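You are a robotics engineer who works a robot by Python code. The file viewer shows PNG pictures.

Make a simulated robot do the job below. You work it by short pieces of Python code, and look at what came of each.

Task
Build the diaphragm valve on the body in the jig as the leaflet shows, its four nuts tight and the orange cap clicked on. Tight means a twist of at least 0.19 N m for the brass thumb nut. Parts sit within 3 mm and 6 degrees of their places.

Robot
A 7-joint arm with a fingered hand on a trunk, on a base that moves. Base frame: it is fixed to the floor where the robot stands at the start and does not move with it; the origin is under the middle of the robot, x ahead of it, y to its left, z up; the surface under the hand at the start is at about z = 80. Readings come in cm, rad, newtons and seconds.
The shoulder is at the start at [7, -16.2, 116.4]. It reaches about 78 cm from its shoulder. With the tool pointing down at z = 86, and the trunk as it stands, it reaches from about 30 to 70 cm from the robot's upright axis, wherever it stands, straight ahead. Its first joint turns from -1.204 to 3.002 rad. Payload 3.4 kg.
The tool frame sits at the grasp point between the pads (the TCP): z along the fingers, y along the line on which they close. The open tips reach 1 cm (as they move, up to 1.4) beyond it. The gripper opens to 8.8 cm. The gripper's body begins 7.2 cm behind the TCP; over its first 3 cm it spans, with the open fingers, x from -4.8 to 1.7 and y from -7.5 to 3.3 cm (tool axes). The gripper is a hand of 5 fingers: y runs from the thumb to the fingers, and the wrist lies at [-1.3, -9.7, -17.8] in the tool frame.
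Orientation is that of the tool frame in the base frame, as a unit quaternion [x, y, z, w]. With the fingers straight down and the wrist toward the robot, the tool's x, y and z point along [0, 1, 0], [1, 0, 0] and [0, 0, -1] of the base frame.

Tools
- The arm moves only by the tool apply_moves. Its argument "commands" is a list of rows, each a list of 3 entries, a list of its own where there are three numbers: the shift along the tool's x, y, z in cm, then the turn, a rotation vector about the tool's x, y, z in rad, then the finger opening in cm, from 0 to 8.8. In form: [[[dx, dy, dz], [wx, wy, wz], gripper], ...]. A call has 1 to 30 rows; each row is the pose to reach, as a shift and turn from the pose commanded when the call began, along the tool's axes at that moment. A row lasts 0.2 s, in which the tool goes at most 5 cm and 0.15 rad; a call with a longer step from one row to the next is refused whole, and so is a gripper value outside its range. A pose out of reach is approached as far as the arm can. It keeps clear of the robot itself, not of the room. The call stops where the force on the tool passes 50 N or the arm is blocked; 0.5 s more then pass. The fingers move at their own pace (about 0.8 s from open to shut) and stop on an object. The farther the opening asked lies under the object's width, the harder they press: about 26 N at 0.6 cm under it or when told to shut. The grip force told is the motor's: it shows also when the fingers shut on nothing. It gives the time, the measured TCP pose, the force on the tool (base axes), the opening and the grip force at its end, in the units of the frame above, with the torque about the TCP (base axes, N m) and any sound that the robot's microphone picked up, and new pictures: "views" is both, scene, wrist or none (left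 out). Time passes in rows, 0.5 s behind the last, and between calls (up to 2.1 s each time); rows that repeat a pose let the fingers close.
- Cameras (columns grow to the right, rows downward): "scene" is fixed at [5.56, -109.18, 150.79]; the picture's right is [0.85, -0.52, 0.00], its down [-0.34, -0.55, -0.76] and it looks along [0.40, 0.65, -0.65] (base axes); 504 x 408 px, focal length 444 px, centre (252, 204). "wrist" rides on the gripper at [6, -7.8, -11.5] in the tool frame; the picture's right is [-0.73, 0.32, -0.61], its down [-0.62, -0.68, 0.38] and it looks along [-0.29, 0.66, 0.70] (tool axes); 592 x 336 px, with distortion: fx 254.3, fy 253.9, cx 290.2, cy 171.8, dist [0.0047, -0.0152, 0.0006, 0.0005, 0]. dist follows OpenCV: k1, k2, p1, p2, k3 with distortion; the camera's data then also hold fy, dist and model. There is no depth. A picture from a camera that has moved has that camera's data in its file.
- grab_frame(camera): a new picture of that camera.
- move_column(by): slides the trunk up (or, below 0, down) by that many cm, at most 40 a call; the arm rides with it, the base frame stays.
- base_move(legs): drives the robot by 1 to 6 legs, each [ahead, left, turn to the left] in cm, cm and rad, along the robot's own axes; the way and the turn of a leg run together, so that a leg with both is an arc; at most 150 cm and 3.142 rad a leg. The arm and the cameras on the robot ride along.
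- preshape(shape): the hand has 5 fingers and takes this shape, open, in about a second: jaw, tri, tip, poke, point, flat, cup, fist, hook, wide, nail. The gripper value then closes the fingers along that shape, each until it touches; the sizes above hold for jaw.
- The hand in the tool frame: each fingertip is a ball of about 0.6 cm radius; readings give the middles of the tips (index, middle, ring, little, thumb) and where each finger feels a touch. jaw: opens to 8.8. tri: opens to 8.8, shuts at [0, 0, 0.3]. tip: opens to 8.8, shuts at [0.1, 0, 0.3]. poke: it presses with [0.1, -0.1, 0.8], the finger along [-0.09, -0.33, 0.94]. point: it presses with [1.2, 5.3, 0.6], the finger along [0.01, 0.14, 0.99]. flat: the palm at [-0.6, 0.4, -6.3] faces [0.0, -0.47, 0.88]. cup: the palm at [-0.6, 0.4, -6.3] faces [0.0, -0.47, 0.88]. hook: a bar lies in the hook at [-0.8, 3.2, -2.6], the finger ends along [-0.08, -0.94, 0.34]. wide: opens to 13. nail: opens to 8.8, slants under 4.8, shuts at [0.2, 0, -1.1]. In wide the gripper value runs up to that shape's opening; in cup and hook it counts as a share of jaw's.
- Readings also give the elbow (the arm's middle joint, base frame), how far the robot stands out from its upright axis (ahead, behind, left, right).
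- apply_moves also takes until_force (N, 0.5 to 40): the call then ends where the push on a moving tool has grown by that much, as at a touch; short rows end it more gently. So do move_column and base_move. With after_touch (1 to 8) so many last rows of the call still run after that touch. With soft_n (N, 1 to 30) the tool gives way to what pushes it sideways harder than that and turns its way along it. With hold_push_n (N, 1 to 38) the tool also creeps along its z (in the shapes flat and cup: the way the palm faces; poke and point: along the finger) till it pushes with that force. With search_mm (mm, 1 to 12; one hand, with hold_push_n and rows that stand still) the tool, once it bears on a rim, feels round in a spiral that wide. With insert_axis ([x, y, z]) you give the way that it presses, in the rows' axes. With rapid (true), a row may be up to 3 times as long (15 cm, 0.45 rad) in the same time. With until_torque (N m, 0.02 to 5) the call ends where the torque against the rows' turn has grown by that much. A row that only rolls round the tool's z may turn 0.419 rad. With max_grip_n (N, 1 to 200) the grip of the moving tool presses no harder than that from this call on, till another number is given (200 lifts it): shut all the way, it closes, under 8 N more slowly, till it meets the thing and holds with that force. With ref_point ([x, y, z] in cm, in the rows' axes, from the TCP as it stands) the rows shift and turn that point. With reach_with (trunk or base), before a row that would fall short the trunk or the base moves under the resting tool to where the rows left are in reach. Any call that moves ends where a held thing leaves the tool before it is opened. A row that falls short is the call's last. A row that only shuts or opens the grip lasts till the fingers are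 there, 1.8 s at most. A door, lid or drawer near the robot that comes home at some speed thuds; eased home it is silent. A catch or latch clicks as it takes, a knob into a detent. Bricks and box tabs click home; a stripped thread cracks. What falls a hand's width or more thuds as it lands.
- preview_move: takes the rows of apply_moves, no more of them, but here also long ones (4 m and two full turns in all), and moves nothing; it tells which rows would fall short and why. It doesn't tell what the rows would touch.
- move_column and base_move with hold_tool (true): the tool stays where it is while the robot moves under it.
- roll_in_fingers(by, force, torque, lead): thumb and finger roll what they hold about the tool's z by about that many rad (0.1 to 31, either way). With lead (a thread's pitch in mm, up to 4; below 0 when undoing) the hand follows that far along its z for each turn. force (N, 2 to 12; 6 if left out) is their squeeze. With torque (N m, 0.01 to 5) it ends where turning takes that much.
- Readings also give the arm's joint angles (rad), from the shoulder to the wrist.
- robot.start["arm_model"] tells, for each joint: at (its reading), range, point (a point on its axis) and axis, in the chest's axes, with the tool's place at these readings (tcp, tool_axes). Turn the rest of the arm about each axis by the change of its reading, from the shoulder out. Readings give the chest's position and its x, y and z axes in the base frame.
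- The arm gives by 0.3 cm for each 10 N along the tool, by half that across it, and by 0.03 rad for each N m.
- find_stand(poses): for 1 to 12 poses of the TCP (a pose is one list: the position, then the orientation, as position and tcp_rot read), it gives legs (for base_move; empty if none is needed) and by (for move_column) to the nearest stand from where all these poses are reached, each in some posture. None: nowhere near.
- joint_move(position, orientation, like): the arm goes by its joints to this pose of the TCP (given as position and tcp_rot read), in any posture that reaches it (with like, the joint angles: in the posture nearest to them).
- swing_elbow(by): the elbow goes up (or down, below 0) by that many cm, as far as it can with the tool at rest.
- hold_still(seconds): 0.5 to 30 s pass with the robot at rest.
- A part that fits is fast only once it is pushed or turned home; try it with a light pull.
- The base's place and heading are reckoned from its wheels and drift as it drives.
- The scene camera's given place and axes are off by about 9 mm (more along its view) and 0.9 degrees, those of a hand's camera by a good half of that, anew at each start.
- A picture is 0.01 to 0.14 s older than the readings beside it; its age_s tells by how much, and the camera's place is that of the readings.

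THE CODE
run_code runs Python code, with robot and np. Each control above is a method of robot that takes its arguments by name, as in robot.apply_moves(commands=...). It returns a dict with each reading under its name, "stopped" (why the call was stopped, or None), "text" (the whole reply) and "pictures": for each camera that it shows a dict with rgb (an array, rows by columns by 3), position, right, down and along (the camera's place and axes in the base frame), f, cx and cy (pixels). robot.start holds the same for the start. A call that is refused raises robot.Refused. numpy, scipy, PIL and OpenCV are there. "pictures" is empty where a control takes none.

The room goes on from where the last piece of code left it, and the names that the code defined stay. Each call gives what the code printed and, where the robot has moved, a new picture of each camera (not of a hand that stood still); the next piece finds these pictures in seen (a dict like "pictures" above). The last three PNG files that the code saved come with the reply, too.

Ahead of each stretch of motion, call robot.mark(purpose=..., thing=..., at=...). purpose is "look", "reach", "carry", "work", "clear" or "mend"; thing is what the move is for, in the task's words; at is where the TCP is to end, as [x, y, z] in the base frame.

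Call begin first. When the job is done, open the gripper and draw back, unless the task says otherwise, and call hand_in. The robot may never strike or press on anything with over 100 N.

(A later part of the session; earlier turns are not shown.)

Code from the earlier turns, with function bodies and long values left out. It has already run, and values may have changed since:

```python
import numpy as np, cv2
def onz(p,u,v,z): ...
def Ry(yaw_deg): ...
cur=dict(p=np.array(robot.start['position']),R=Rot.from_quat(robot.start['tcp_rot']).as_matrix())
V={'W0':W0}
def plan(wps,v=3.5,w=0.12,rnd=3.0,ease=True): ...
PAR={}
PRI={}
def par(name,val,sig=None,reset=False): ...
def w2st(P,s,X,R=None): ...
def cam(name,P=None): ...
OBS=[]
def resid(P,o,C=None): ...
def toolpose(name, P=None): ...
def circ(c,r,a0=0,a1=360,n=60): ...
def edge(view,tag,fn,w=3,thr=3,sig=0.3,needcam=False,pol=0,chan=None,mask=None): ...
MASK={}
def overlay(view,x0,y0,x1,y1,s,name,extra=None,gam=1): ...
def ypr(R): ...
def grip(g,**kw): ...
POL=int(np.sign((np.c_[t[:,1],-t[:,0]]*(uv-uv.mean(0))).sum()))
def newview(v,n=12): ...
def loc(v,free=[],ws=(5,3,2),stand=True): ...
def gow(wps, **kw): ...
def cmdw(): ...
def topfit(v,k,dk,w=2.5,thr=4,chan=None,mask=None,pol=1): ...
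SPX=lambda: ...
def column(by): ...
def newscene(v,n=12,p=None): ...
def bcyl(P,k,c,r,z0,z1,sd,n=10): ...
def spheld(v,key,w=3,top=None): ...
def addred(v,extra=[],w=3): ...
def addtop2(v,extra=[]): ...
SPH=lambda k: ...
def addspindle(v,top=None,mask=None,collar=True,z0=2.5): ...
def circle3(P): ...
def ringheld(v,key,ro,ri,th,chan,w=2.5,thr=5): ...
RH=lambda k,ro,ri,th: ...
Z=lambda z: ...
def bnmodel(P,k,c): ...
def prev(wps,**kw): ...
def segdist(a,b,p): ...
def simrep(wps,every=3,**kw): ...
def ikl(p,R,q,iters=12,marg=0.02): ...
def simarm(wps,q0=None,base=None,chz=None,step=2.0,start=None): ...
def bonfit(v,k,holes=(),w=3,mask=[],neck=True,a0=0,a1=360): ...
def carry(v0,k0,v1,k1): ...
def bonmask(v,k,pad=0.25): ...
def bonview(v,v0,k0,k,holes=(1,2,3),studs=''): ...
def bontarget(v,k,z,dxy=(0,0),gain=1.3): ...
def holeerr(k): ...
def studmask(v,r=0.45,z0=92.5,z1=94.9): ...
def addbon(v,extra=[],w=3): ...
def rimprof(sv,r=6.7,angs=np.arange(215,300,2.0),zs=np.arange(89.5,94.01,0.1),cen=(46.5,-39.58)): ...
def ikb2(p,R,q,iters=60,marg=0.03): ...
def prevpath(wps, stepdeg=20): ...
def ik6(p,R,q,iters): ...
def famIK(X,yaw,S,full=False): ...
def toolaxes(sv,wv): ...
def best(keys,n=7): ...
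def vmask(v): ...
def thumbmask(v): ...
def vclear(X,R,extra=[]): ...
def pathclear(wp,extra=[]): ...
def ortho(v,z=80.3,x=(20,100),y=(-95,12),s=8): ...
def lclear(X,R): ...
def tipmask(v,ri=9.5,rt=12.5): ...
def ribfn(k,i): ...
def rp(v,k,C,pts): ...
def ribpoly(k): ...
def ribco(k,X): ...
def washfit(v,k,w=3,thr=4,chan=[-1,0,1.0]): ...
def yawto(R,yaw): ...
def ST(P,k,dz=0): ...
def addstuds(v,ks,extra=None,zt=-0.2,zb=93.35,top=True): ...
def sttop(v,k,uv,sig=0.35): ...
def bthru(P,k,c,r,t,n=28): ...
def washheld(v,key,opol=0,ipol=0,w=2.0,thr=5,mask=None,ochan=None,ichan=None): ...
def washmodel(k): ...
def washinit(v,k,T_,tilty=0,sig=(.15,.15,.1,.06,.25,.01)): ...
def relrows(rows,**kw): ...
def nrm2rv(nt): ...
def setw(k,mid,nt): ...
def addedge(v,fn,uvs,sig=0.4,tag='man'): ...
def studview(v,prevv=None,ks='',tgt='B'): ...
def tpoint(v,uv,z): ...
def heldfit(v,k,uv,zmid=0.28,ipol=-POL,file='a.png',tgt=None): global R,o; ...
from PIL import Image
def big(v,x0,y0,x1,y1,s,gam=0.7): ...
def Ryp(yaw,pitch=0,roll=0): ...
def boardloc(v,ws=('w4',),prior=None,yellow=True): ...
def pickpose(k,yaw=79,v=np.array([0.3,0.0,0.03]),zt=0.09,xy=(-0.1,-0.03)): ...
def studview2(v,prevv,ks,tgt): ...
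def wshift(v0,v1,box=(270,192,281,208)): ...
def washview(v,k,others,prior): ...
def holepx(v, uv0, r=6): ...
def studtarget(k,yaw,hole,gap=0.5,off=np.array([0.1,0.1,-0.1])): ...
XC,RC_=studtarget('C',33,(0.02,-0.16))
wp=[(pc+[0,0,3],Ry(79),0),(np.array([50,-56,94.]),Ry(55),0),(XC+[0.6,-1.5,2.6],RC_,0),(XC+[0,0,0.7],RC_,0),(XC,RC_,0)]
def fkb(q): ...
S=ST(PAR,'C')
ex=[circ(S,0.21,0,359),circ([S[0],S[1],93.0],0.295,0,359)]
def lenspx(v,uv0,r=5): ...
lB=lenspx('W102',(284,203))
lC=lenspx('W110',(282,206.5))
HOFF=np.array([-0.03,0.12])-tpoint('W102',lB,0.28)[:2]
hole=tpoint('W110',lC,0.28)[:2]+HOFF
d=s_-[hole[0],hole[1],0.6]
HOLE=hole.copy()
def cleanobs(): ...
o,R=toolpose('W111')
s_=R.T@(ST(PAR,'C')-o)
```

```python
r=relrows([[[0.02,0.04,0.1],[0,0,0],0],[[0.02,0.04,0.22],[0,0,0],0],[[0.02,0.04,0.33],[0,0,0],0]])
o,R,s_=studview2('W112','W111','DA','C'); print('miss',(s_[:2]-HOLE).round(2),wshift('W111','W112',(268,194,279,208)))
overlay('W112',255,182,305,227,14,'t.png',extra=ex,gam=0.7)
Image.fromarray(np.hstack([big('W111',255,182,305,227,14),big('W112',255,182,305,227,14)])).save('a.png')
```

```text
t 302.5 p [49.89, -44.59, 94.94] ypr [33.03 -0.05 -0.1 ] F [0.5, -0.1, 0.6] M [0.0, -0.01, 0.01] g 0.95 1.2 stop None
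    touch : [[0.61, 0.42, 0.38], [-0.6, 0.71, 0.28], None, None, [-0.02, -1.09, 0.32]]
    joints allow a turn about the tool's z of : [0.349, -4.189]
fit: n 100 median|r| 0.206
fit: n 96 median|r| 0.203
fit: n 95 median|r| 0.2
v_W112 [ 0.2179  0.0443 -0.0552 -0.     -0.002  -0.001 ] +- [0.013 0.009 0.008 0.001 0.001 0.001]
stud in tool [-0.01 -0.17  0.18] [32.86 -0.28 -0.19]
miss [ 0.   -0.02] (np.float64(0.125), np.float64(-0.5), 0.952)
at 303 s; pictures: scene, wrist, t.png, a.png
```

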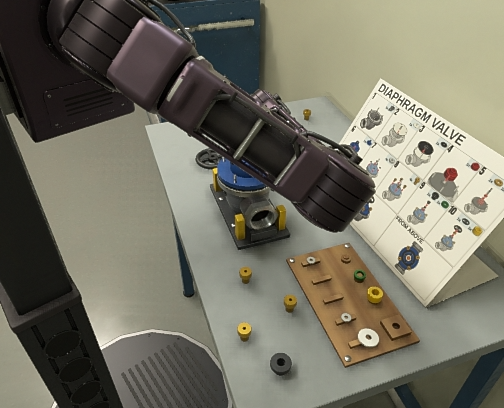

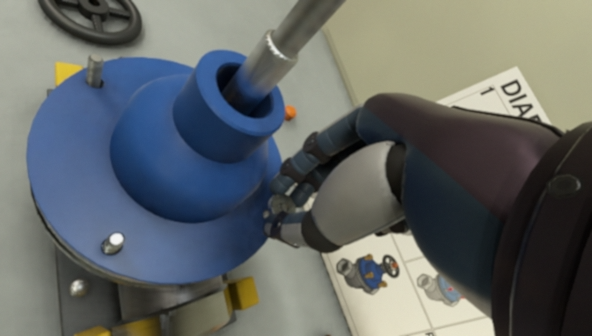

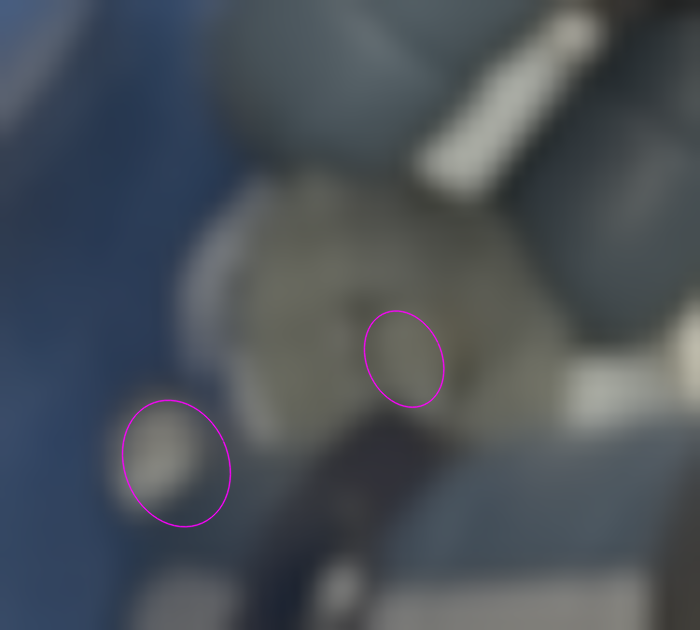

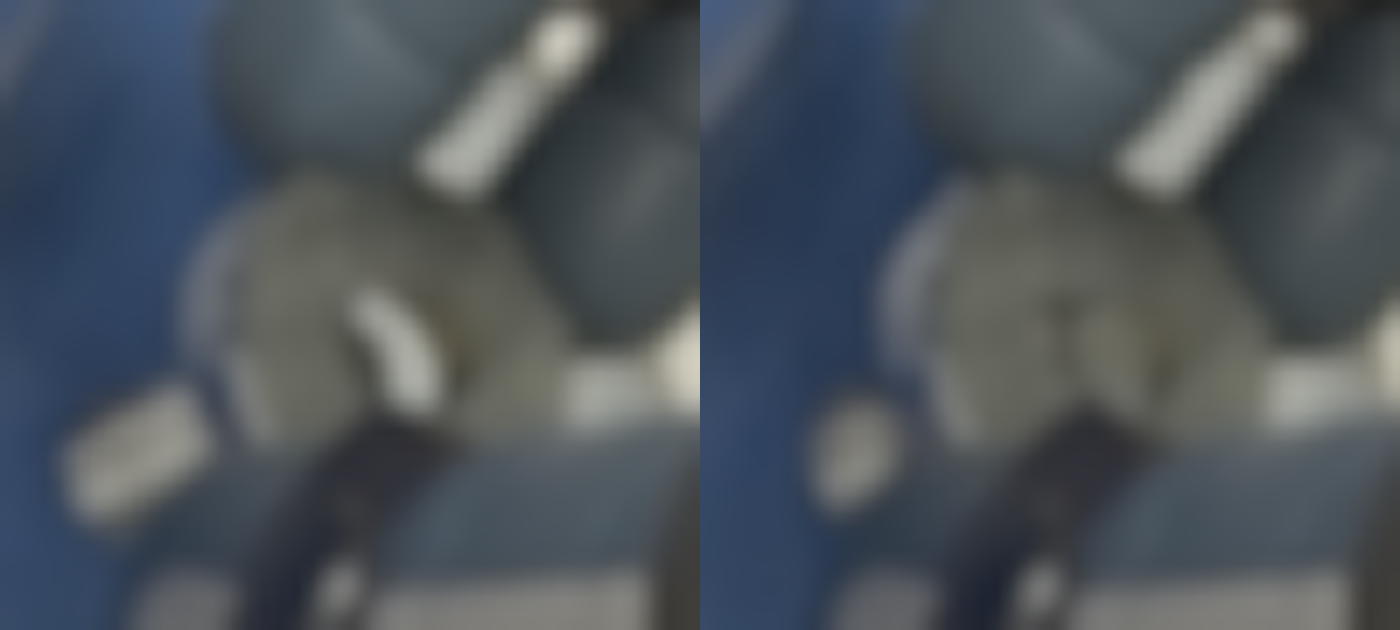

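```python
def slideoff(dz):
    r=relrows([[[0,0,dz*f],[0,0,0],0] for f in (0.4,0.8,1.0)])
    X=cmdw()[0]; robot.mark(purpose='clear',thing='washer',at=[float(X[0]),float(X[1]),float(X[2]+3)])
    return grip(2.8)
slideoff(0.8)
newview('W113',12)
Image.fromarray(big('W113',240,170,320,240,10)).save('b.png')
Xp,Rp=pickpose('w4',v=np.array([0.17,0,0]),zt=0.1,xy=(0.02,0.0)); Xp[2]=82.28
pc=cmdw()[0]
wp=[(pc+[0,0,2.8],RC_,2.8),(np.array([50,-54,96.]),Ry(48),2.8),(Xp+[0.5,3,5],Rp,2.8),(Xp+[0,0,2.2],Rp,2.8),(Xp+[0,0,1.0],Rp,2.8)]
pathclear(wp); print(Xp,prev(wp)[:40])
robot.mark(purpose='reach',thing='washer',at=[float(x) for x in Xp])
r=gow(wp,v=4.0)
o,R,t=washview('W114','w4',['w1d'],PAR['v_W107'])
overlay('W114',190,130,400,336,5,'a.png',gam=0.8,extra=[ribpoly(k) for k in (1,2,3,4)]+[circ(PAR['disc'],1.82,0,359)])
```

```text
t 303.4 p [49.83, -44.52, 94.22] ypr [33.03 -0.05 -0.1 ] F [0.6, 0.0, -0.2] M [0.03, -0.01, 0.01] g 0.95 0.8 stop None
    touch : [[0.62, 0.56, 0.38], [-0.68, 0.59, 0.35], None, None, [-0.13, -1.0, 0.31]]
    joints allow a turn about the tool's z of : [0.349, -4.189]
t 304.6 p [49.86, -44.49, 94.21] ypr [33.03 -0.05 -0.1 ] F [-0.2, -0.4, 0.0] M [-0.01, -0.02, -0.02] g 2.51 0.1 stop None
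    mean force : [-0.09, 0.16, 0.02]
    joints allow a turn about the tool's z of : [0.349, -4.189]
clear [(1.3, 5), (2.6, 5), (7.4, 6), (22.1, 7), (25.1, 7)] elbow 39.5 fore 14.7
[ 45.66050201 -76.15686     82.28      ] every row is in reach
fingertips at the 
t 307.4 p [45.68, -76.24, 83.15] ypr [78.86  0.09 -0.24] F [0.5, 0.0, 0.0] M [0.0, 0.04, 0.0] g 2.51 0.2 stop None
    joints allow a turn about the tool's z of : [1.396, -2.094]
fit: n 85 median|r| 0.208
fit: n 87 median|r| 0.195
fit: n 87 median|r| 0.196
v_W114 [ 0.3608 -0.0513  0.0158  0.0042  0.0041  0.001 ] +- [0.024 0.012 0.035 0.001 0.001 0.001]
[ 45.73 -76.04  83.12] washer top in tool [-0.1  -0.09  0.93] [78.79 -0.26  0.05]
at 307 s; pictures: scene, wrist, b.png, a.png
```

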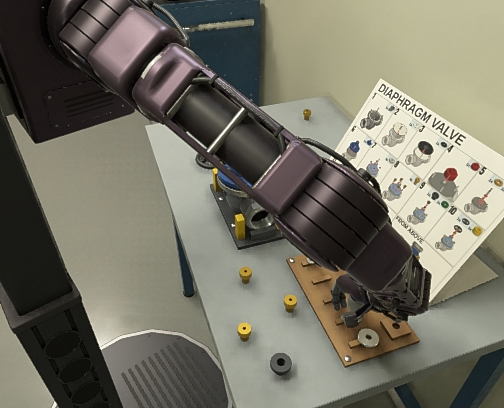

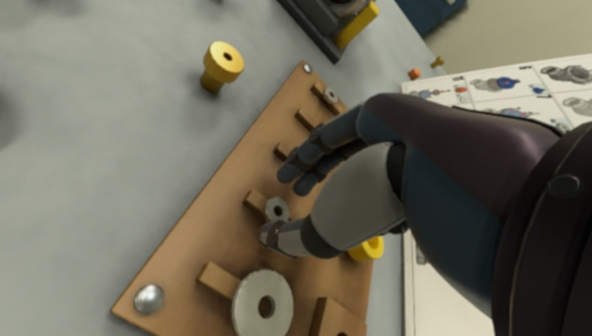

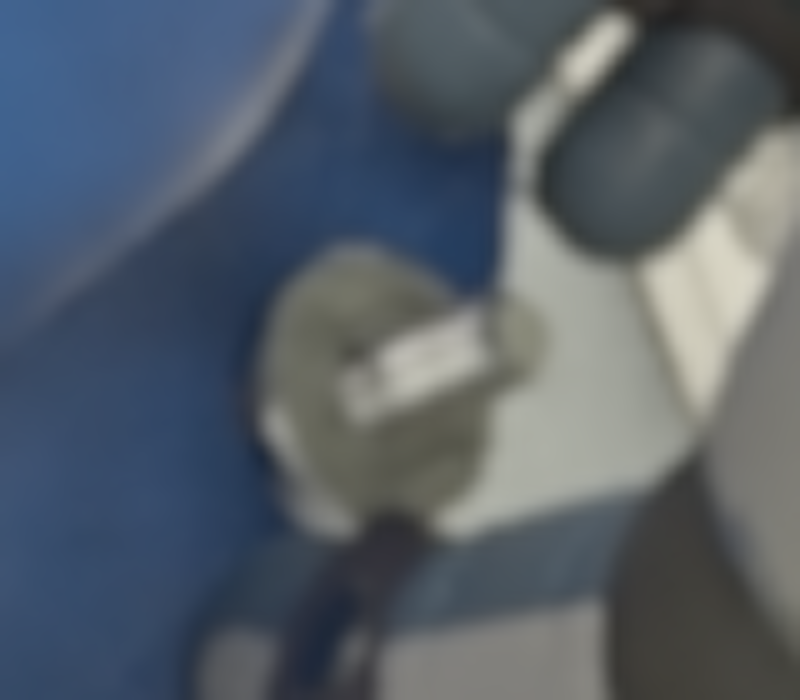

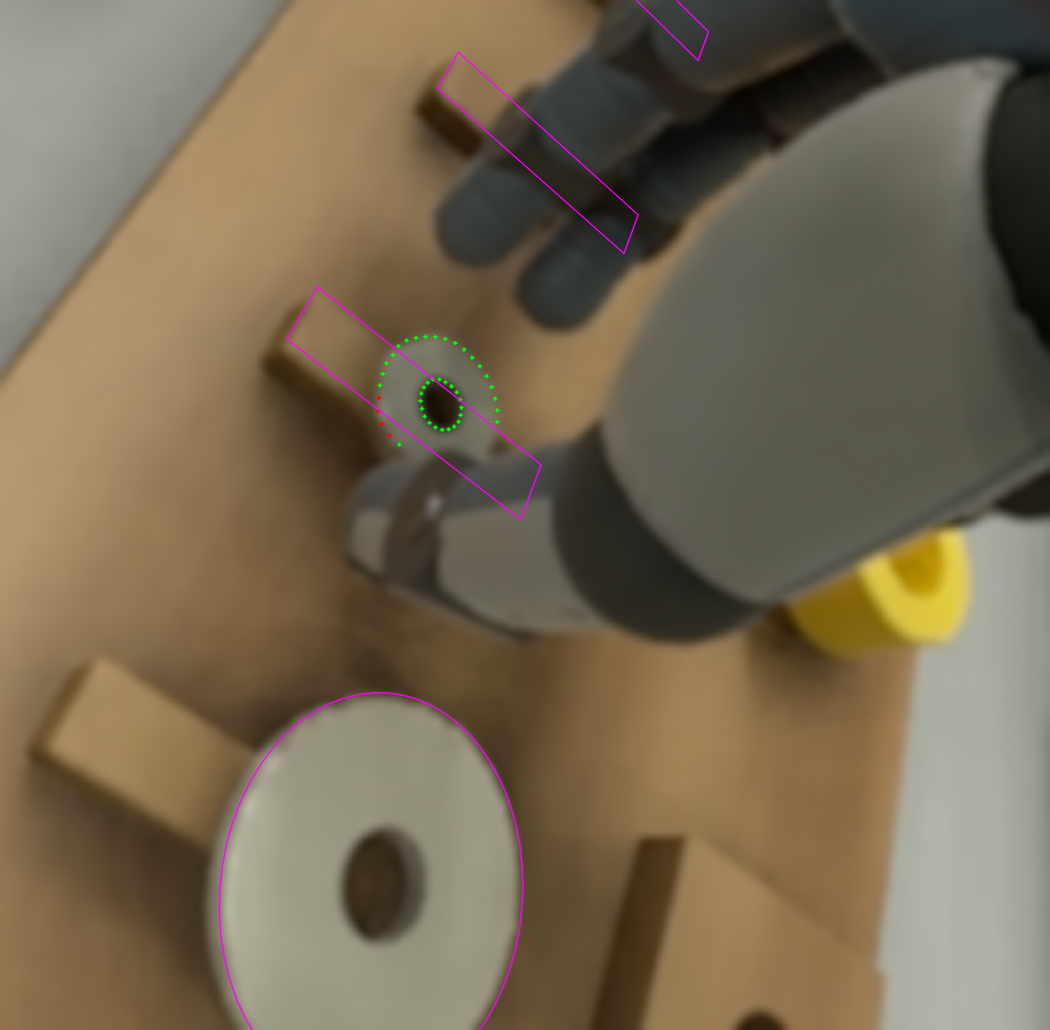

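```python
for zt in (-0.6,-0.9,-1.2,-1.5): print(tpoint('W114',(276.3,230.2),zt).round(2))
print((R.T@(PAR['disc']-o)).round(2))
d=t-[0.02,0.03,0.1]
r=relrows([[[float(d[0]),float(d[1]),0.45],[0,0,0],2.4],[[float(d[0]),float(d[1]),float(d[2])],[0,0,0],2.2]])
newview('W115',16); h=holepx('W115',(285,204.5)); e=tpoint('W115',h,0.1); print(h,e.round(2))
if abs(e[0]-0.02)<0.13 and abs(e[1])<0.2:
    r=grip(0,max_grip_n=1.3); print(r['fingertips'])
newview('W116',24)
Image.fromarray(np.hstack([big(v,262,182,312,232,10) for v in ('W101','W115','W116')])).save('a.png')
```

```text
[ 0.2  -2.15 -0.6 ]
[ 0.35 -2.32 -0.9 ]
[ 0.5 -2.5 -1.2]
[ 0.65 -2.67 -1.5 ]
[-1.73 -5.09  0.93]
t 308.2 p [45.96, -76.4, 82.33] ypr [78.86 -0.02 -0.23] F [0.3, -0.9, -0.6] M [0.04, 0.0, -0.03] g 2.1 0.1 stop None
    joints allow a turn about the tool's z of : [1.396, -2.094]
[283.5286098  203.46396915] [ 0.12 -0.02  0.1 ]
t 309.2 p [45.97, -76.4, 82.35] ypr [78.86  0.08 -0.35] F [0.2, -1.0, 1.1] M [-0.01, -0.02, 0.0] g 1.06 1.1 stop None
    mean force : [0.31, 0.0, 0.02]
    touch : [[0.51, 0.57, 0.42], [-0.61, 0.63, 0.26], None, None, [-0.15, -1.08, 0.45]]
    joints allow a turn about the tool's z of : [1.396, -2.094]
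[[0.69, 1.03, 0.25], [-0.67, 1.13, 0.34], [-2.11, -0.36, -4.64], [-3.1, -0.74, -5.26], [0.03, -1.48, 0.38]]
at 309 s; pictures: scene, wrist, a.png
```

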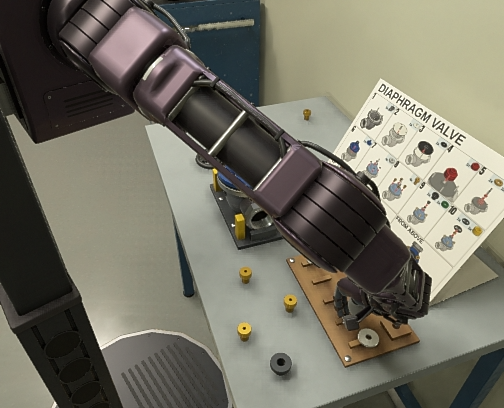

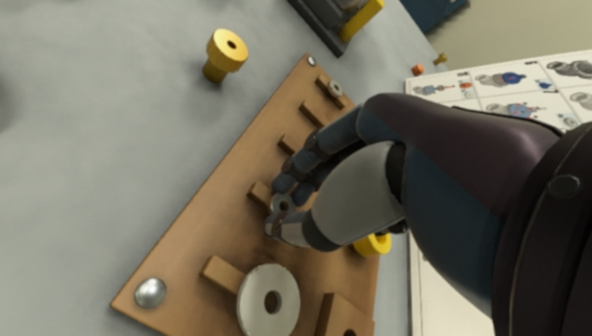

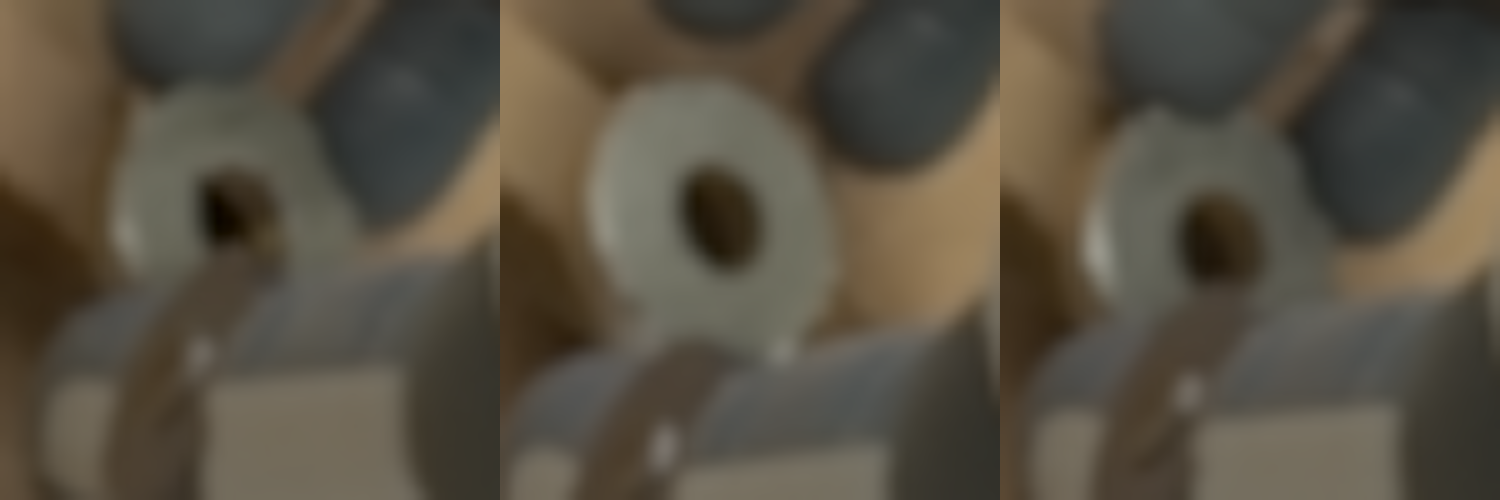

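```python
CEN=np.array([46.5,-39.6,0])
def orb(ang,rad,z): return CEN+[rad*np.cos(np.radians(ang)),rad*np.sin(np.radians(ang)),z]
pc=cmdw()[0]
for yaw in (185,195,205):
    XA,RA=studtarget('A',yaw,(0.0,-0.13))
    wp=[(pc+[0,0,3],Ry(79),0),(np.array([52,-60,93.]),Ry(88),0),(orb(-15,9,99.5),Ry(100),0),(orb(35,8,99.5),Ry(130),0),(orb(80,7.5,99.3),Ry(yaw-30),0),(XA+[0,0.4,2.6],RA,0),(XA+[0,0,0.7],RA,0),(XA,RA,0)]
    print(yaw,XA); pathclear(wp); print(prev(wp+[(XA-[0,0,2],RA,0)])[:400].split('fingertips')[0])
    o_=simarm([(w[0],w[1]) for w in wp],step=1.0); X,q,e,P=o_[-1]; print(q.round(2),max(z[2] for z in o_),P[3].round(1),P[5].round(1))
```

```text
185 [ 43.02532141 -34.78740228  95.81813145]
clear [(25.2, 7), (10.4, 7), (5.1, 7), (4.7, 5), (4.3, 0), (2.7, 1), (1.9, 0), (1.5, 0)] elbow 25.2 fore 12.1
every row is in reach

[ 1.32  0.18 -1.87  1.51  1.98 -1.37 -1.9 ] 0.09287838529798995 [ 48.5 -56.8 123.3] [ 52.6 -32.7 113.6]
195 [ 43.02925636 -34.80971851  95.81813145]
clear [(25.2, 7), (10.4, 7), (5.1, 7), (4.7, 5), (4.5, 5), (3.1, 0), (2.0, 0), (1.6, 0)] elbow 25.3 fore 12.8
every row is in reach

[ 1.4   0.1  -1.99  1.48  2.06 -1.37 -2.06] 0.13667817467259674 [ 48.9 -54.4 125.3] [ 52.1 -31.1 113.6]
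205 [ 43.03700671 -34.83101241  95.81813145]
clear [(25.2, 7), (10.4, 7), (5.1, 7), (4.7, 5), (4.4, 5), (3.3, 0), (2.2, 0), (1.8, 0)] elbow 25.5 fore 13.5
every row is in reach

[ 1.47  0.02 -2.1   1.46  2.11 -1.37 -2.21] 0.24124823798067288 [ 48.9 -52.  127.1] [ 51.3 -29.6 113.6]
at 309 s; pictures: scene, wrist
```

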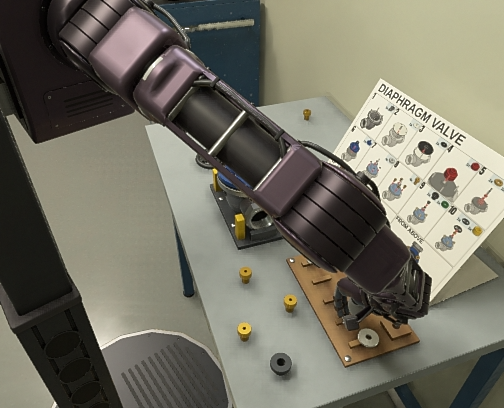

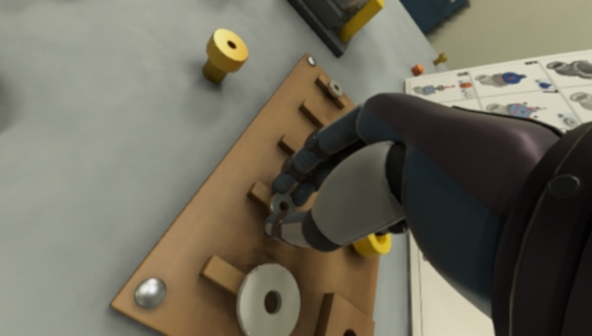

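```python
XA,RA=studtarget('A',197,(0.0,-0.13))
wp=[(pc+[0,0,3],Ry(81),0),(np.array([52,-60,93.]),Ry(100),0),(orb(-10,10,99.5),Ry(122),0),(orb(40,8.5,99.5),Ry(145),0),(orb(85,7.5,99.3),Ry(172),0),(XA+[0,0.4,2.6],RA,0),(XA+[0,0,0.7],RA,0),(XA,RA,0)]
pathclear(wp); print([lclear(w[0],w[1])[0] for w in wp])
wps=[(*w2st(PAR,cur['stand'],X,Rr),g) for X,Rr,g in wp]; print(len(plan(wps,3.8,0.135,3.0,True)))
robot.mark(purpose='carry',thing='washer',at=[float(x) for x in XA-[0,0,1.6]])
r=gow(wp,v=3.8,w=0.135)
print(r['elbow'],r['joint angles'],r['chest position'])
newview('W117',32)
S=ST(PAR,'A'); ex=[circ(S,0.21,0,359),circ([S[0],S[1],93.0],0.295,0,359)]
overlay('W117',0,0,340,336,3,'t.png',extra=[circ(ST(PAR,k),0.21,0,359) for k in 'ABCD'])
```

```text
clear [(25.2, 7), (10.3, 7), (4.9, 7), (4.7, 6), (4.5, 5), (3.1, 0), (2.1, 0), (1.7, 0)] elbow 25.3 fore 12.9
[np.float64(14.03), np.float64(14.66), np.float64(14.92), np.float64(17.65), np.float64(22.4), np.float64(24.01), np.float64(23.03), np.float64(22.68)]
24
t 310.2 p [46.26, -75.87, 84.15] ypr [80.94 -0.26 -0.32] F [0.0, -1.2, -0.1] M [-0.01, -0.01, 0.0] g 0.04 0.0 stop stopped in row 3: the held thing left the tool; the commanded pose is now the measured one
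    joints allow a turn about the tool's z of : [1.396, -2.269]
    stopped in row 3 : the held thing left the tool; the commanded pose is now the measured one
[28.75, -85.15, 122.34] [0.642, 1.265, -1.511, 1.304, 2.508, -0.745, -2.03] [9.85, -42.7, 131.73]
at 310 s; pictures: scene, wrist, t.png
```

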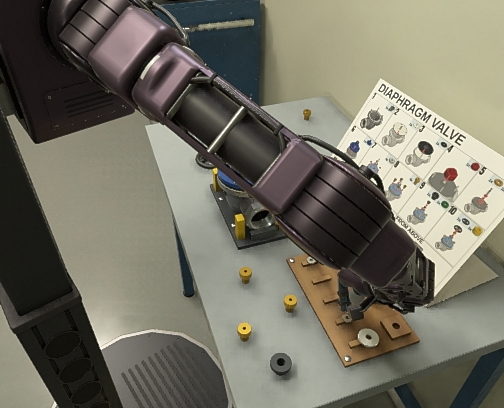

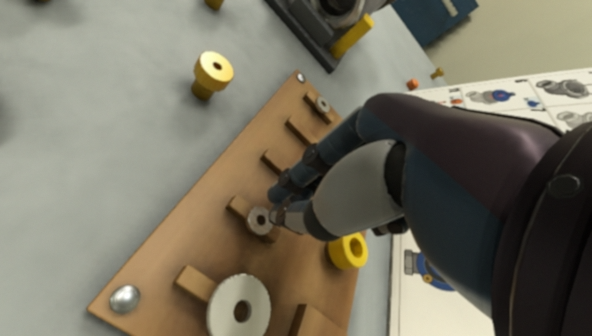

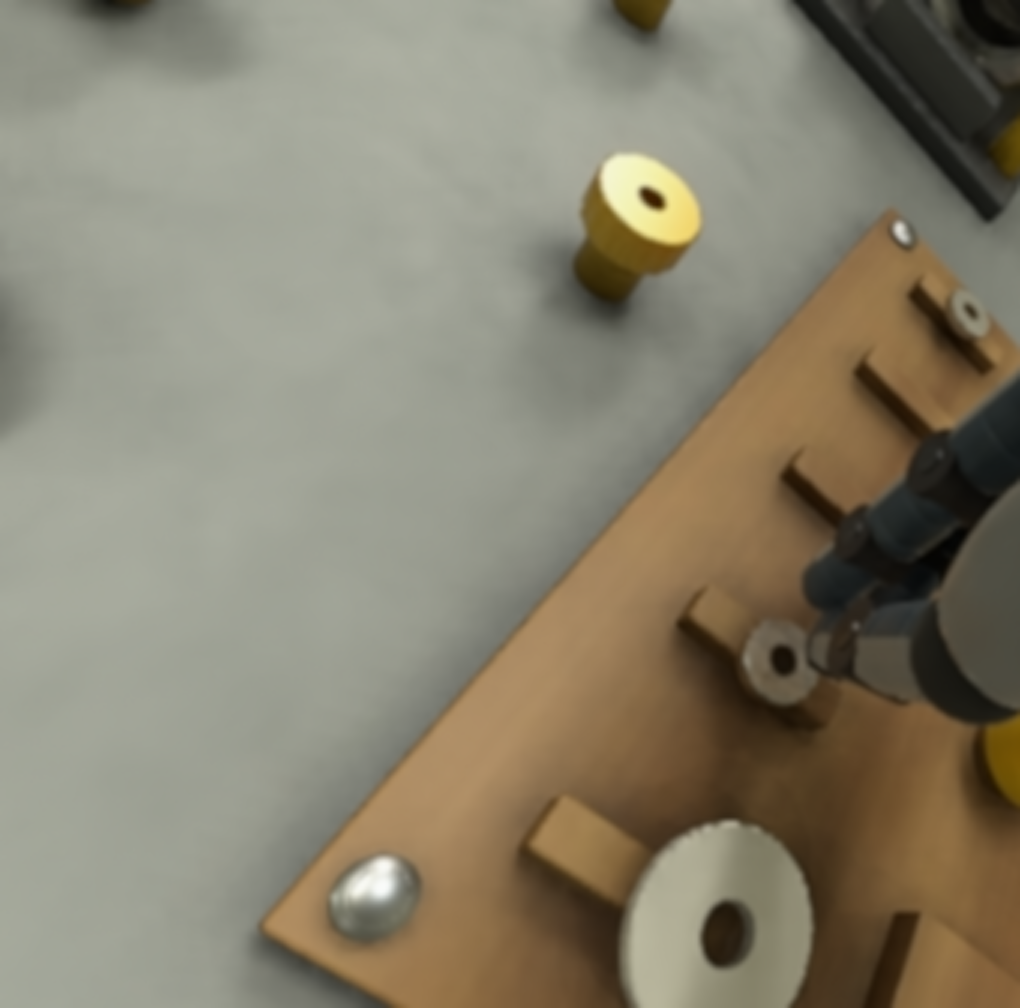

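```python
v='W117'
PRI['v_'+v]=(PAR['v_W114'].copy(),np.array([.1,.1,.06,.0015,.0015,.001])); PAR['v_'+v][:]=PRI['v_'+v][0]
X=onz(cam(v),783/3-0.5,661/3-0.5,82.18); par('w4b',X,[.3,.3,.02],reset=True)
washfit(v,'w1d'); washfit(v,'w4b')
edge(v,'disc_o',lambda P:circ(P['disc'],P['discd'][0],n=60),w=3,thr=5,chan=[-1,0,1.0],pol=-POL)
loc(v,free=['w4b'],stand=False,ws=(4,3,2))
print(PAR['w4'],PAR['w4b'],ribco(4,PAR['w4b']),PAR['discd'])
overlay(v,190,130,400,336,5,'a.png',gam=0.8,extra=[ribpoly(k) for k in (1,2,3,4)])
```

```text
fit: n 75 median|r| 0.23
fit: n 72 median|r| 0.232
fit: n 72 median|r| 0.232
v_W117 [0.4381 0.0376 0.0259 0.0033 0.0042 0.0027] +- [0.024 0.017 0.033 0.001 0.001 0.001]
w4b [ 45.978 -76.308  82.181] +- [0.014 0.018 0.02 ]
[ 45.81086947 -76.15304382  82.18809931] [ 45.97833872 -76.30750798  82.18124907] [ 0.23 -0.23  0.44] [1.82664349 0.48609036]
at 310 s; pictures: a.png
```

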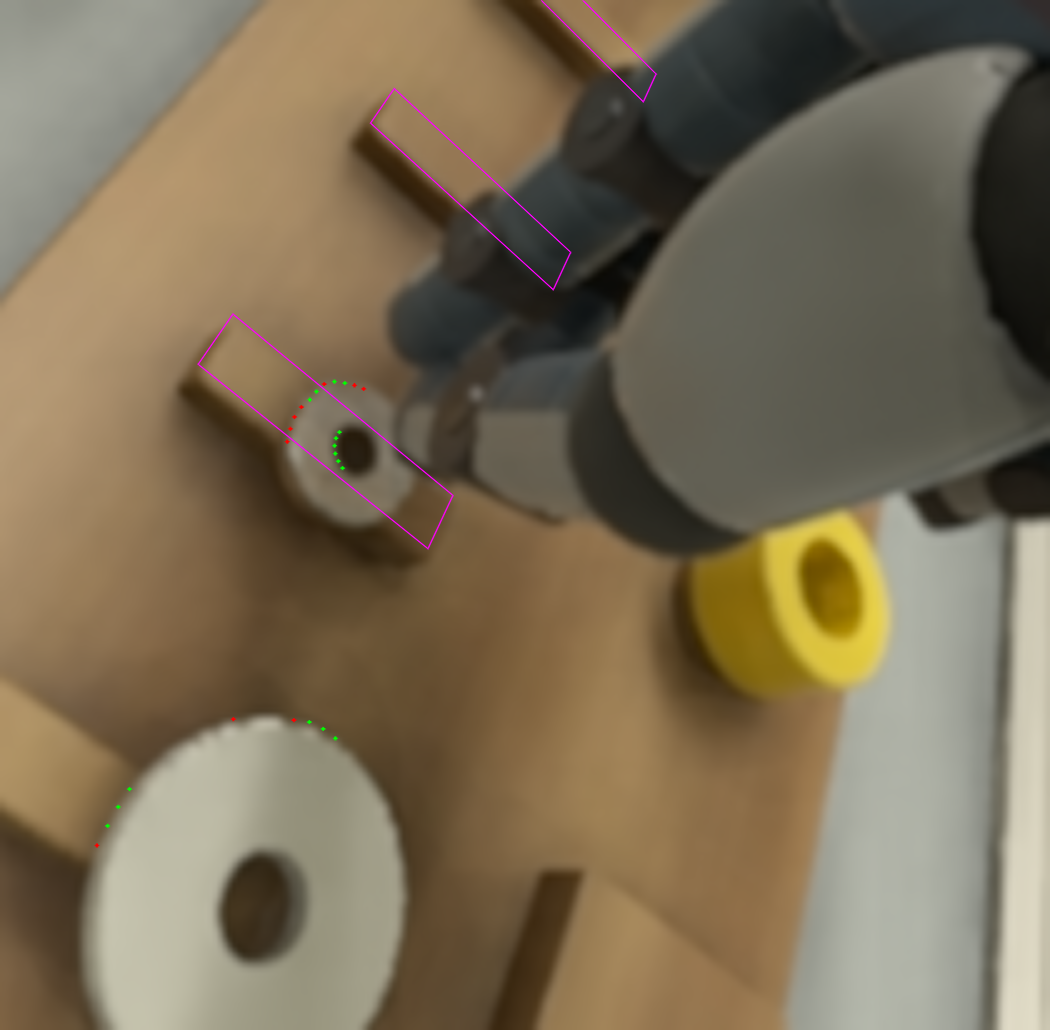

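```python
def discloc(v,k,prior):
    PRI['v_'+v]=(prior.copy(),np.array([.15,.15,.1,.001,.001,.001])); PAR['v_'+v][:]=PRI['v_'+v][0]
    m=MASK[v]; MASK[v]=[np.array([(262,236),(268,214),(300,214),(300,150),(592,90),(592,336),(400,260),(310,260)]),np.array([(274,160),(300,150),(305,200),(290,196),(274,190)])]
    washfit(v,k); washfit(v,'w1d')
    edge(v,'disc_o',lambda P:circ(P['disc'],P['discd'][0],n=60),w=3,thr=5,chan=[-1,0,1.0],pol=-POL)
    edge(v,'disc_i',lambda P:circ(P['disc'],P['discd'][1],n=24),w=2,thr=5,chan=[0,0,1.0],pol=POL)
    loc(v,stand=False,ws=(4,3,2)); o,R=toolpose(v); t=R.T@(PAR[k][:3]-o); print(v,o.round(2),'washer top in tool',t.round(2),ypr(R)); return o,R,t
o,R,t=discloc('W115','w4',PAR['v_W114'])
o,R=toolpose('W117'); print(o)
robot.mark(purpose='mend',thing='washer',at=[45.9,-76.3,82.2])
Rp=Ry(79); Xw=PAR['w4b'][:3]-Rp@np.array([0.02,-0.03,0.0])
pc=cmdw()[0]; dX=Xw-o; print(pc,dX)
r=gow([(pc+[dX[0]*0.5,dX[1]*0.5,-0.1],Rp,2.6),(pc+dX+[0,0,1.0],Rp,2.6),(pc+dX+[0,0,0.45],Rp,2.4)],v=1.0)
newview('W118',24); o,R,t=discloc('W118','w4b',PAR['v_W115'])
overlay('W118',190,130,400,336,5,'a.png',gam=0.8,extra=[ribpoly(k) for k in (1,2,3,4)])
```

```text
fit: n 108 median|r| 0.268
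fit: n 109 median|r| 0.284
fit: n 108 median|r| 0.264
v_W115 [ 0.4567 -0.0928 -0.0227  0.0049  0.0042  0.0004] +- [0.015 0.009 0.02  0.001 0.001 0.001]
W115 [ 45.93 -76.17  82.29] washer top in tool [ 0.12 -0.01  0.1 ] [78.81 -0.26  0.16]
[ 46.26915093 -75.69657462  84.23510812]
[ 45.90165372 -75.71702619  84.15      ] [-0.2654554  -0.58530072 -2.05385904]
t 311.4 p [45.9, -76.41, 82.69] ypr [78.86  0.13  0.1 ] F [-0.1, -0.3, -0.5] M [0.01, 0.01, 0.01] g 2.33 0.1 stop None
    joints allow a turn about the tool's z of : [1.396, -2.094]
fit: n 114 median|r| 0.399
fit: n 113 median|r| 0.392
fit: n 113 median|r| 0.392
v_W118 [ 0.4173 -0.0343 -0.1217  0.0056  0.0044  0.0001] +- [0.016 0.01  0.02  0.001 0.001 0.001]
W118 [ 45.94 -76.23  82.61] washer top in tool [-0.06 -0.07  0.43] [78.77 -0.16  0.32]
at 311 s; pictures: scene, wrist, a.png
```

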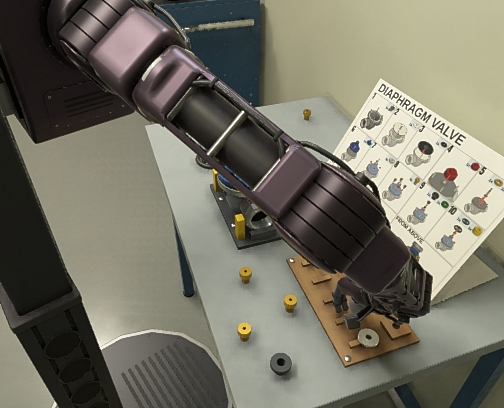

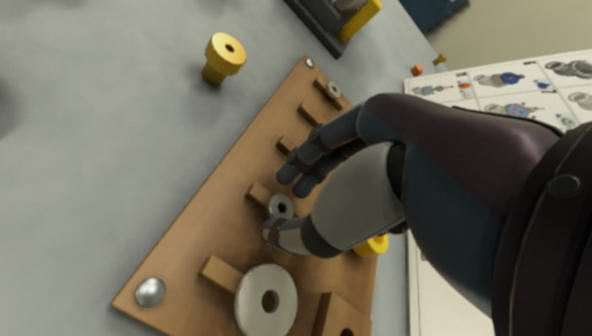

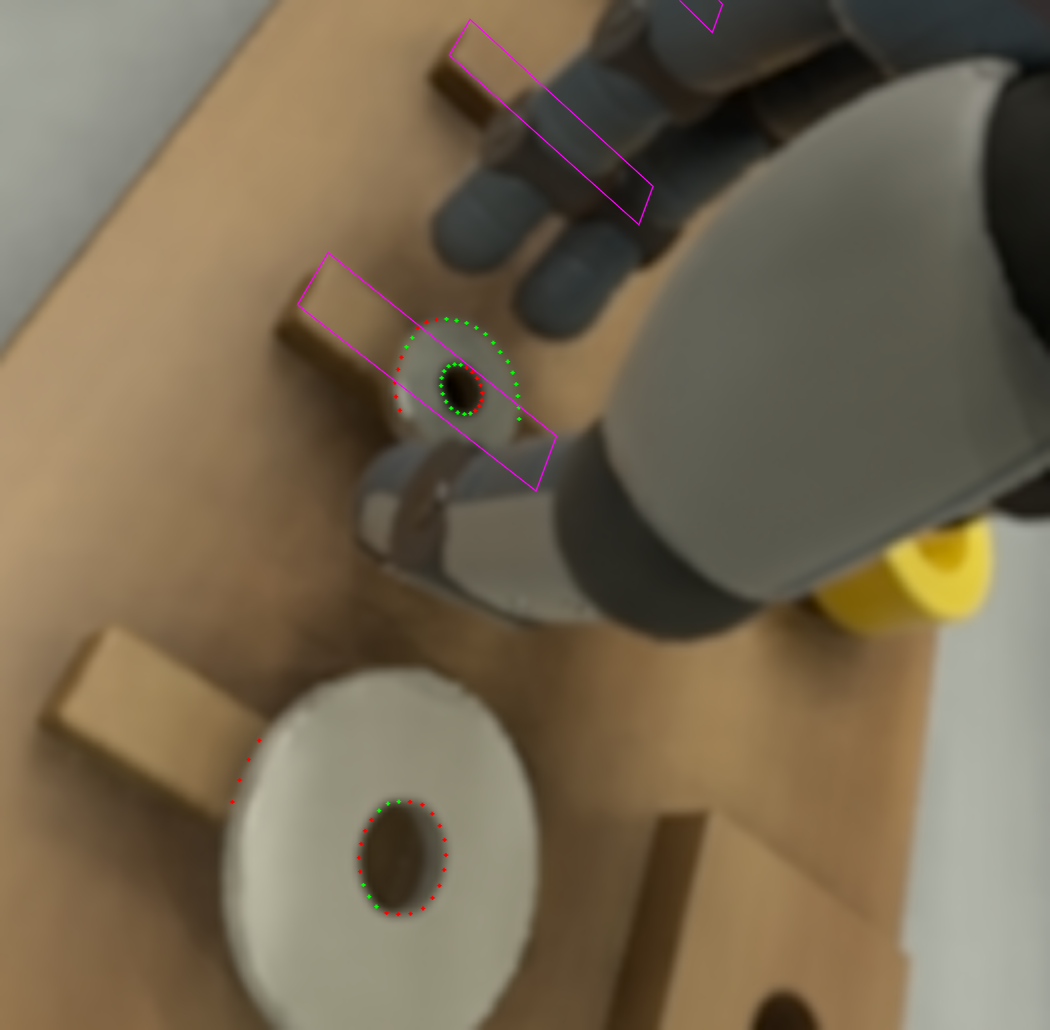

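```python
def tmatch(v0,v1,box,rng=6,ch=None):
    x0,y0,x1,y1=box
    f=lambda v:(V[v]['rgb']@np.array(ch,float)).astype(np.float32) if ch is not None else V[v]['rgb'].astype(np.float32)
    A=cv2.resize(f(v0)[y0:y1,x0:x1],None,fx=10,fy=10,interpolation=cv2.INTER_CUBIC); B=cv2.resize(f(v1)[y0-rng:y1+rng,x0-rng:x1+rng],None,fx=10,fy=10,interpolation=cv2.INTER_CUBIC)
    m=cv2.matchTemplate(B,A,cv2.TM_CCOEFF_NORMED); j,i=np.unravel_index(m.argmax(),m.shape); return np.array([i/10-rng,j/10-rng]),round(float(m.max()),2)
def gripz(v,ref='W101'):
    di,c1=tmatch(ref,v,(271,176,292,190),ch=[-1,0,1]); dm,c2=tmatch(ref,v,(297,184,311,206),ch=[-1,0,1]); dh,c3=tmatch(ref,v,(279,196,292,205),ch=[.33,.33,.33])
    I0=np.array([282.,184.]); M0=np.array([302.,196.]); H0=np.array([285.3,203.])
    dI=(tpoint(ref,I0+di,0.2)-tpoint(ref,I0,0.2))[:2]; dM=(tpoint(ref,M0+dm,0.2)-tpoint(ref,M0,0.2))[:2]
    N=np.array([[-0.58,-0.81],[0.6,-0.8]]); dc=np.linalg.solve(N,[N[0]@dI,N[1]@dM])
    h0=tpoint(ref,H0,0.1)[:2]; a=tpoint(ref,H0+dh,0.1)[:2]-h0; b=tpoint(ref,H0+dh,1.1)[:2]-h0-a
    dz=(dc-a)@b/(b@b); print(v,'px',di,dm,dh,(c1,c2,c3),'dI',dI.round(2),'dM',dM.round(2),'dc',dc.round(2),'ray',a.round(2),'dz',round(dz,2),'res',(dc-a-b*dz).round(2)); return dz
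for v in ('W90','W109','W116'): gripz(v)
```

```text
W90 px [-1.1  3.1] [0.1 1. ] [2.4 3.2] (1.0, 0.99, 0.97) dI [-0.02 -0.24] dM [-0.03 -0.06] dc [-0.16 -0.15] ray [-0.23 -0.07] dz -0.12 res [0.02 0.01]
W109 px [-2.6  2.9] [-0.6  1.4] [-1.7  2.5] (0.98, 0.99, 0.98) dI [ 0.07 -0.31] dM [ 0.   -0.12] dc [-0.09 -0.19] ray [ 0.04 -0.22] dz 0.11 res [-0.07 -0.05]
W116 px [-0.9  2.5] [-0.9  1.4] [-1.7  2.6] (0.99, 0.99, 0.99) dI [-0.02 -0.2 ] dM [ 0.02 -0.14] dc [-0.04 -0.18] ray [ 0.03 -0.23] dz 0.08 res [-0.03 -0.02]
at 311 s; pictures: none, as the robot has not moved
```

```python
r=relrows([[[-0.07,-0.03,0.28],[0,0,0],2.3],[[-0.07,-0.03,0.5],[0,0,0],2.3]])
newview('W119',16); o,R,t=discloc('W119','w4b',PAR['v_W118'])
if abs(t[0])<0.15 and abs(t[1])<0.2 and -0.16<t[2]<0.02:
    r=grip(0,max_grip_n=1.5); print(r['fingertips'])
    newview('W120',24); gripz('W120')
    Image.fromarray(np.hstack([big(v,262,182,312,232,10) for v in ('W101','W116','W120')])).save('a.png')
```

```text
t 312.2 p [46.0, -76.52, 82.18] ypr [78.86  0.11 -0.01] F [0.6, 0.1, 0.4] M [0.01, 0.02, 0.01] g 2.33 0.0 stop None
    joints allow a turn about the tool's z of : [1.396, -2.094]
fit: n 105 median|r| 0.379
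fit: n 103 median|r| 0.38
fit: n 104 median|r| 0.379
v_W119 [ 0.4637  0.0848 -0.0985  0.006   0.0047  0.0005] +- [0.016 0.01  0.02  0.001 0.001 0.001]
W119 [ 46.02 -76.21  82.15] washer top in tool [ 0.02 -0.11 -0.03] [78.83 -0.16  0.3 ]
t 313.3 p [46.0, -76.52, 82.18] ypr [78.75  0.11 -0.01] F [0.5, 0.6, 0.0] M [-0.01, -0.01, 0.01] g 1.22 0.8 stop None
    mean force : [0.08, 0.56, 0.31]
    touch : [[0.64, 0.6, 0.55], [-0.54, 0.86, 0.29], None, None, [-0.05, -0.72, 0.2]]
    joints allow a turn about the tool's z of : [1.396, -2.094]
[[0.82, 0.94, 0.4], [-0.71, 1.39, 0.31], [-2.1, -0.47, -4.8], [-3.02, -0.68, -5.33], [-0.02, -1.34, 0.25]]
W120 px [-0.2  0.7] [ 0.3 -2. ] [2.  0.5] (0.99, 0.99, 0.98) dI [-0.01 -0.05] dM [0.03 0.15] dc [-0.12  0.03] ray [-0.14  0.06] dz -0.04 res [-0.01 -0.01]
at 313 s; pictures: scene, wrist, a.png
```

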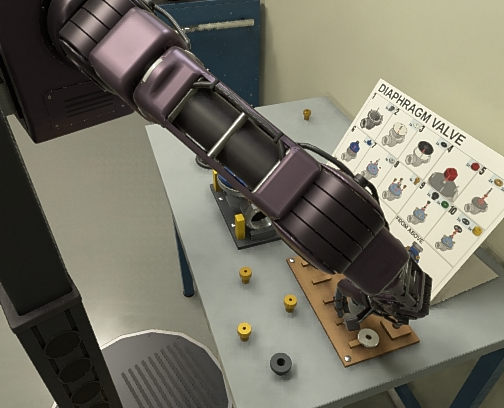

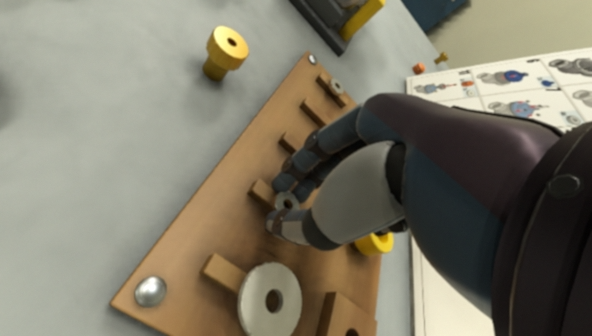

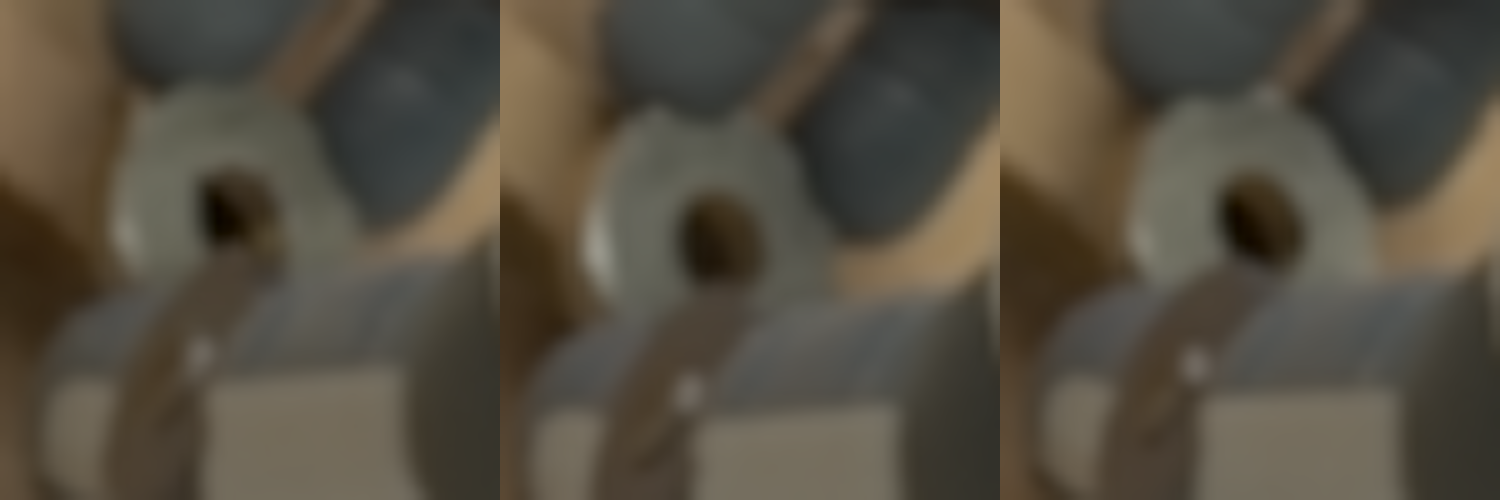

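```python
XA,RA=studtarget('A',197,(-0.13,0.14))
robot.mark(purpose='carry',thing='washer',at=[float(x) for x in XA-[0,0,1.6]])
r=relrows([[[0,0,-0.3],[0,0,0],0],[[0,0,-0.9],[0,0,0],0],[[0,0,-1.7],[0,0,0],0]])
newview('W121',12)
if not r['stopped'] and r['grip_width']>0.7:
    pc=cmdw()[0]
    wp=[(pc+[0.3,1,2.5],Ry(82),0),(np.array([52,-60,93.]),Ry(100),0),(orb(-10,10,99.5),Ry(122),0),(orb(40,8.5,99.5),Ry(145),0),(orb(85,7.5,99.3),Ry(172),0),(XA+[0,0.4,2.6],RA,0),(XA+[0,0,0.7],RA,0),(XA,RA,0)]
    r=gow(wp,v=3.5,w=0.125)
    print(r['elbow'],r['joint angles'],r['chest position'])
newview('W122',32)
overlay('W122',0,0,340,336,3,'t.png',extra=[circ(ST(PAR,k),0.21,0,359) for k in 'ABCD'])
Image.fromarray(np.hstack([big(v,262,182,312,232,10) for v in ('W120','W121','W122')])).save('a.png')
```

```text
t 314.4 p [45.98, -76.37, 83.88] ypr [78.75  0.24  0.09] F [-0.1, -0.9, -0.4] M [-0.01, 0.0, -0.01] g 1.38 1.1 stop None
    touch : [[0.48, 0.55, 0.35], [-0.61, 0.8, 0.28], None, None, [-0.11, -0.83, 0.26]]
    joints allow a turn about the tool's z of : [1.396, -2.094]
t 320.7 p [43.54, -34.88, 95.72] ypr [-162.85   -0.02    0.16] F [0.0, -0.5, -0.2] M [0.0, -0.07, 0.02] g 1.38 1.2 stop None
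    touch : [[0.53, 0.64, 0.32], [-0.6, 0.79, 0.34], None, None, [-0.13, -0.85, 0.32]]
    joints allow a turn about the tool's z of : [1.571, -1.571]
[49.01, -52.96, 126.81] [1.464, 0.031, -2.103, 1.428, 2.159, -1.325, -2.149] [10.14, -42.28, 131.69]
at 321 s; pictures: scene, wrist, t.png, a.png
```

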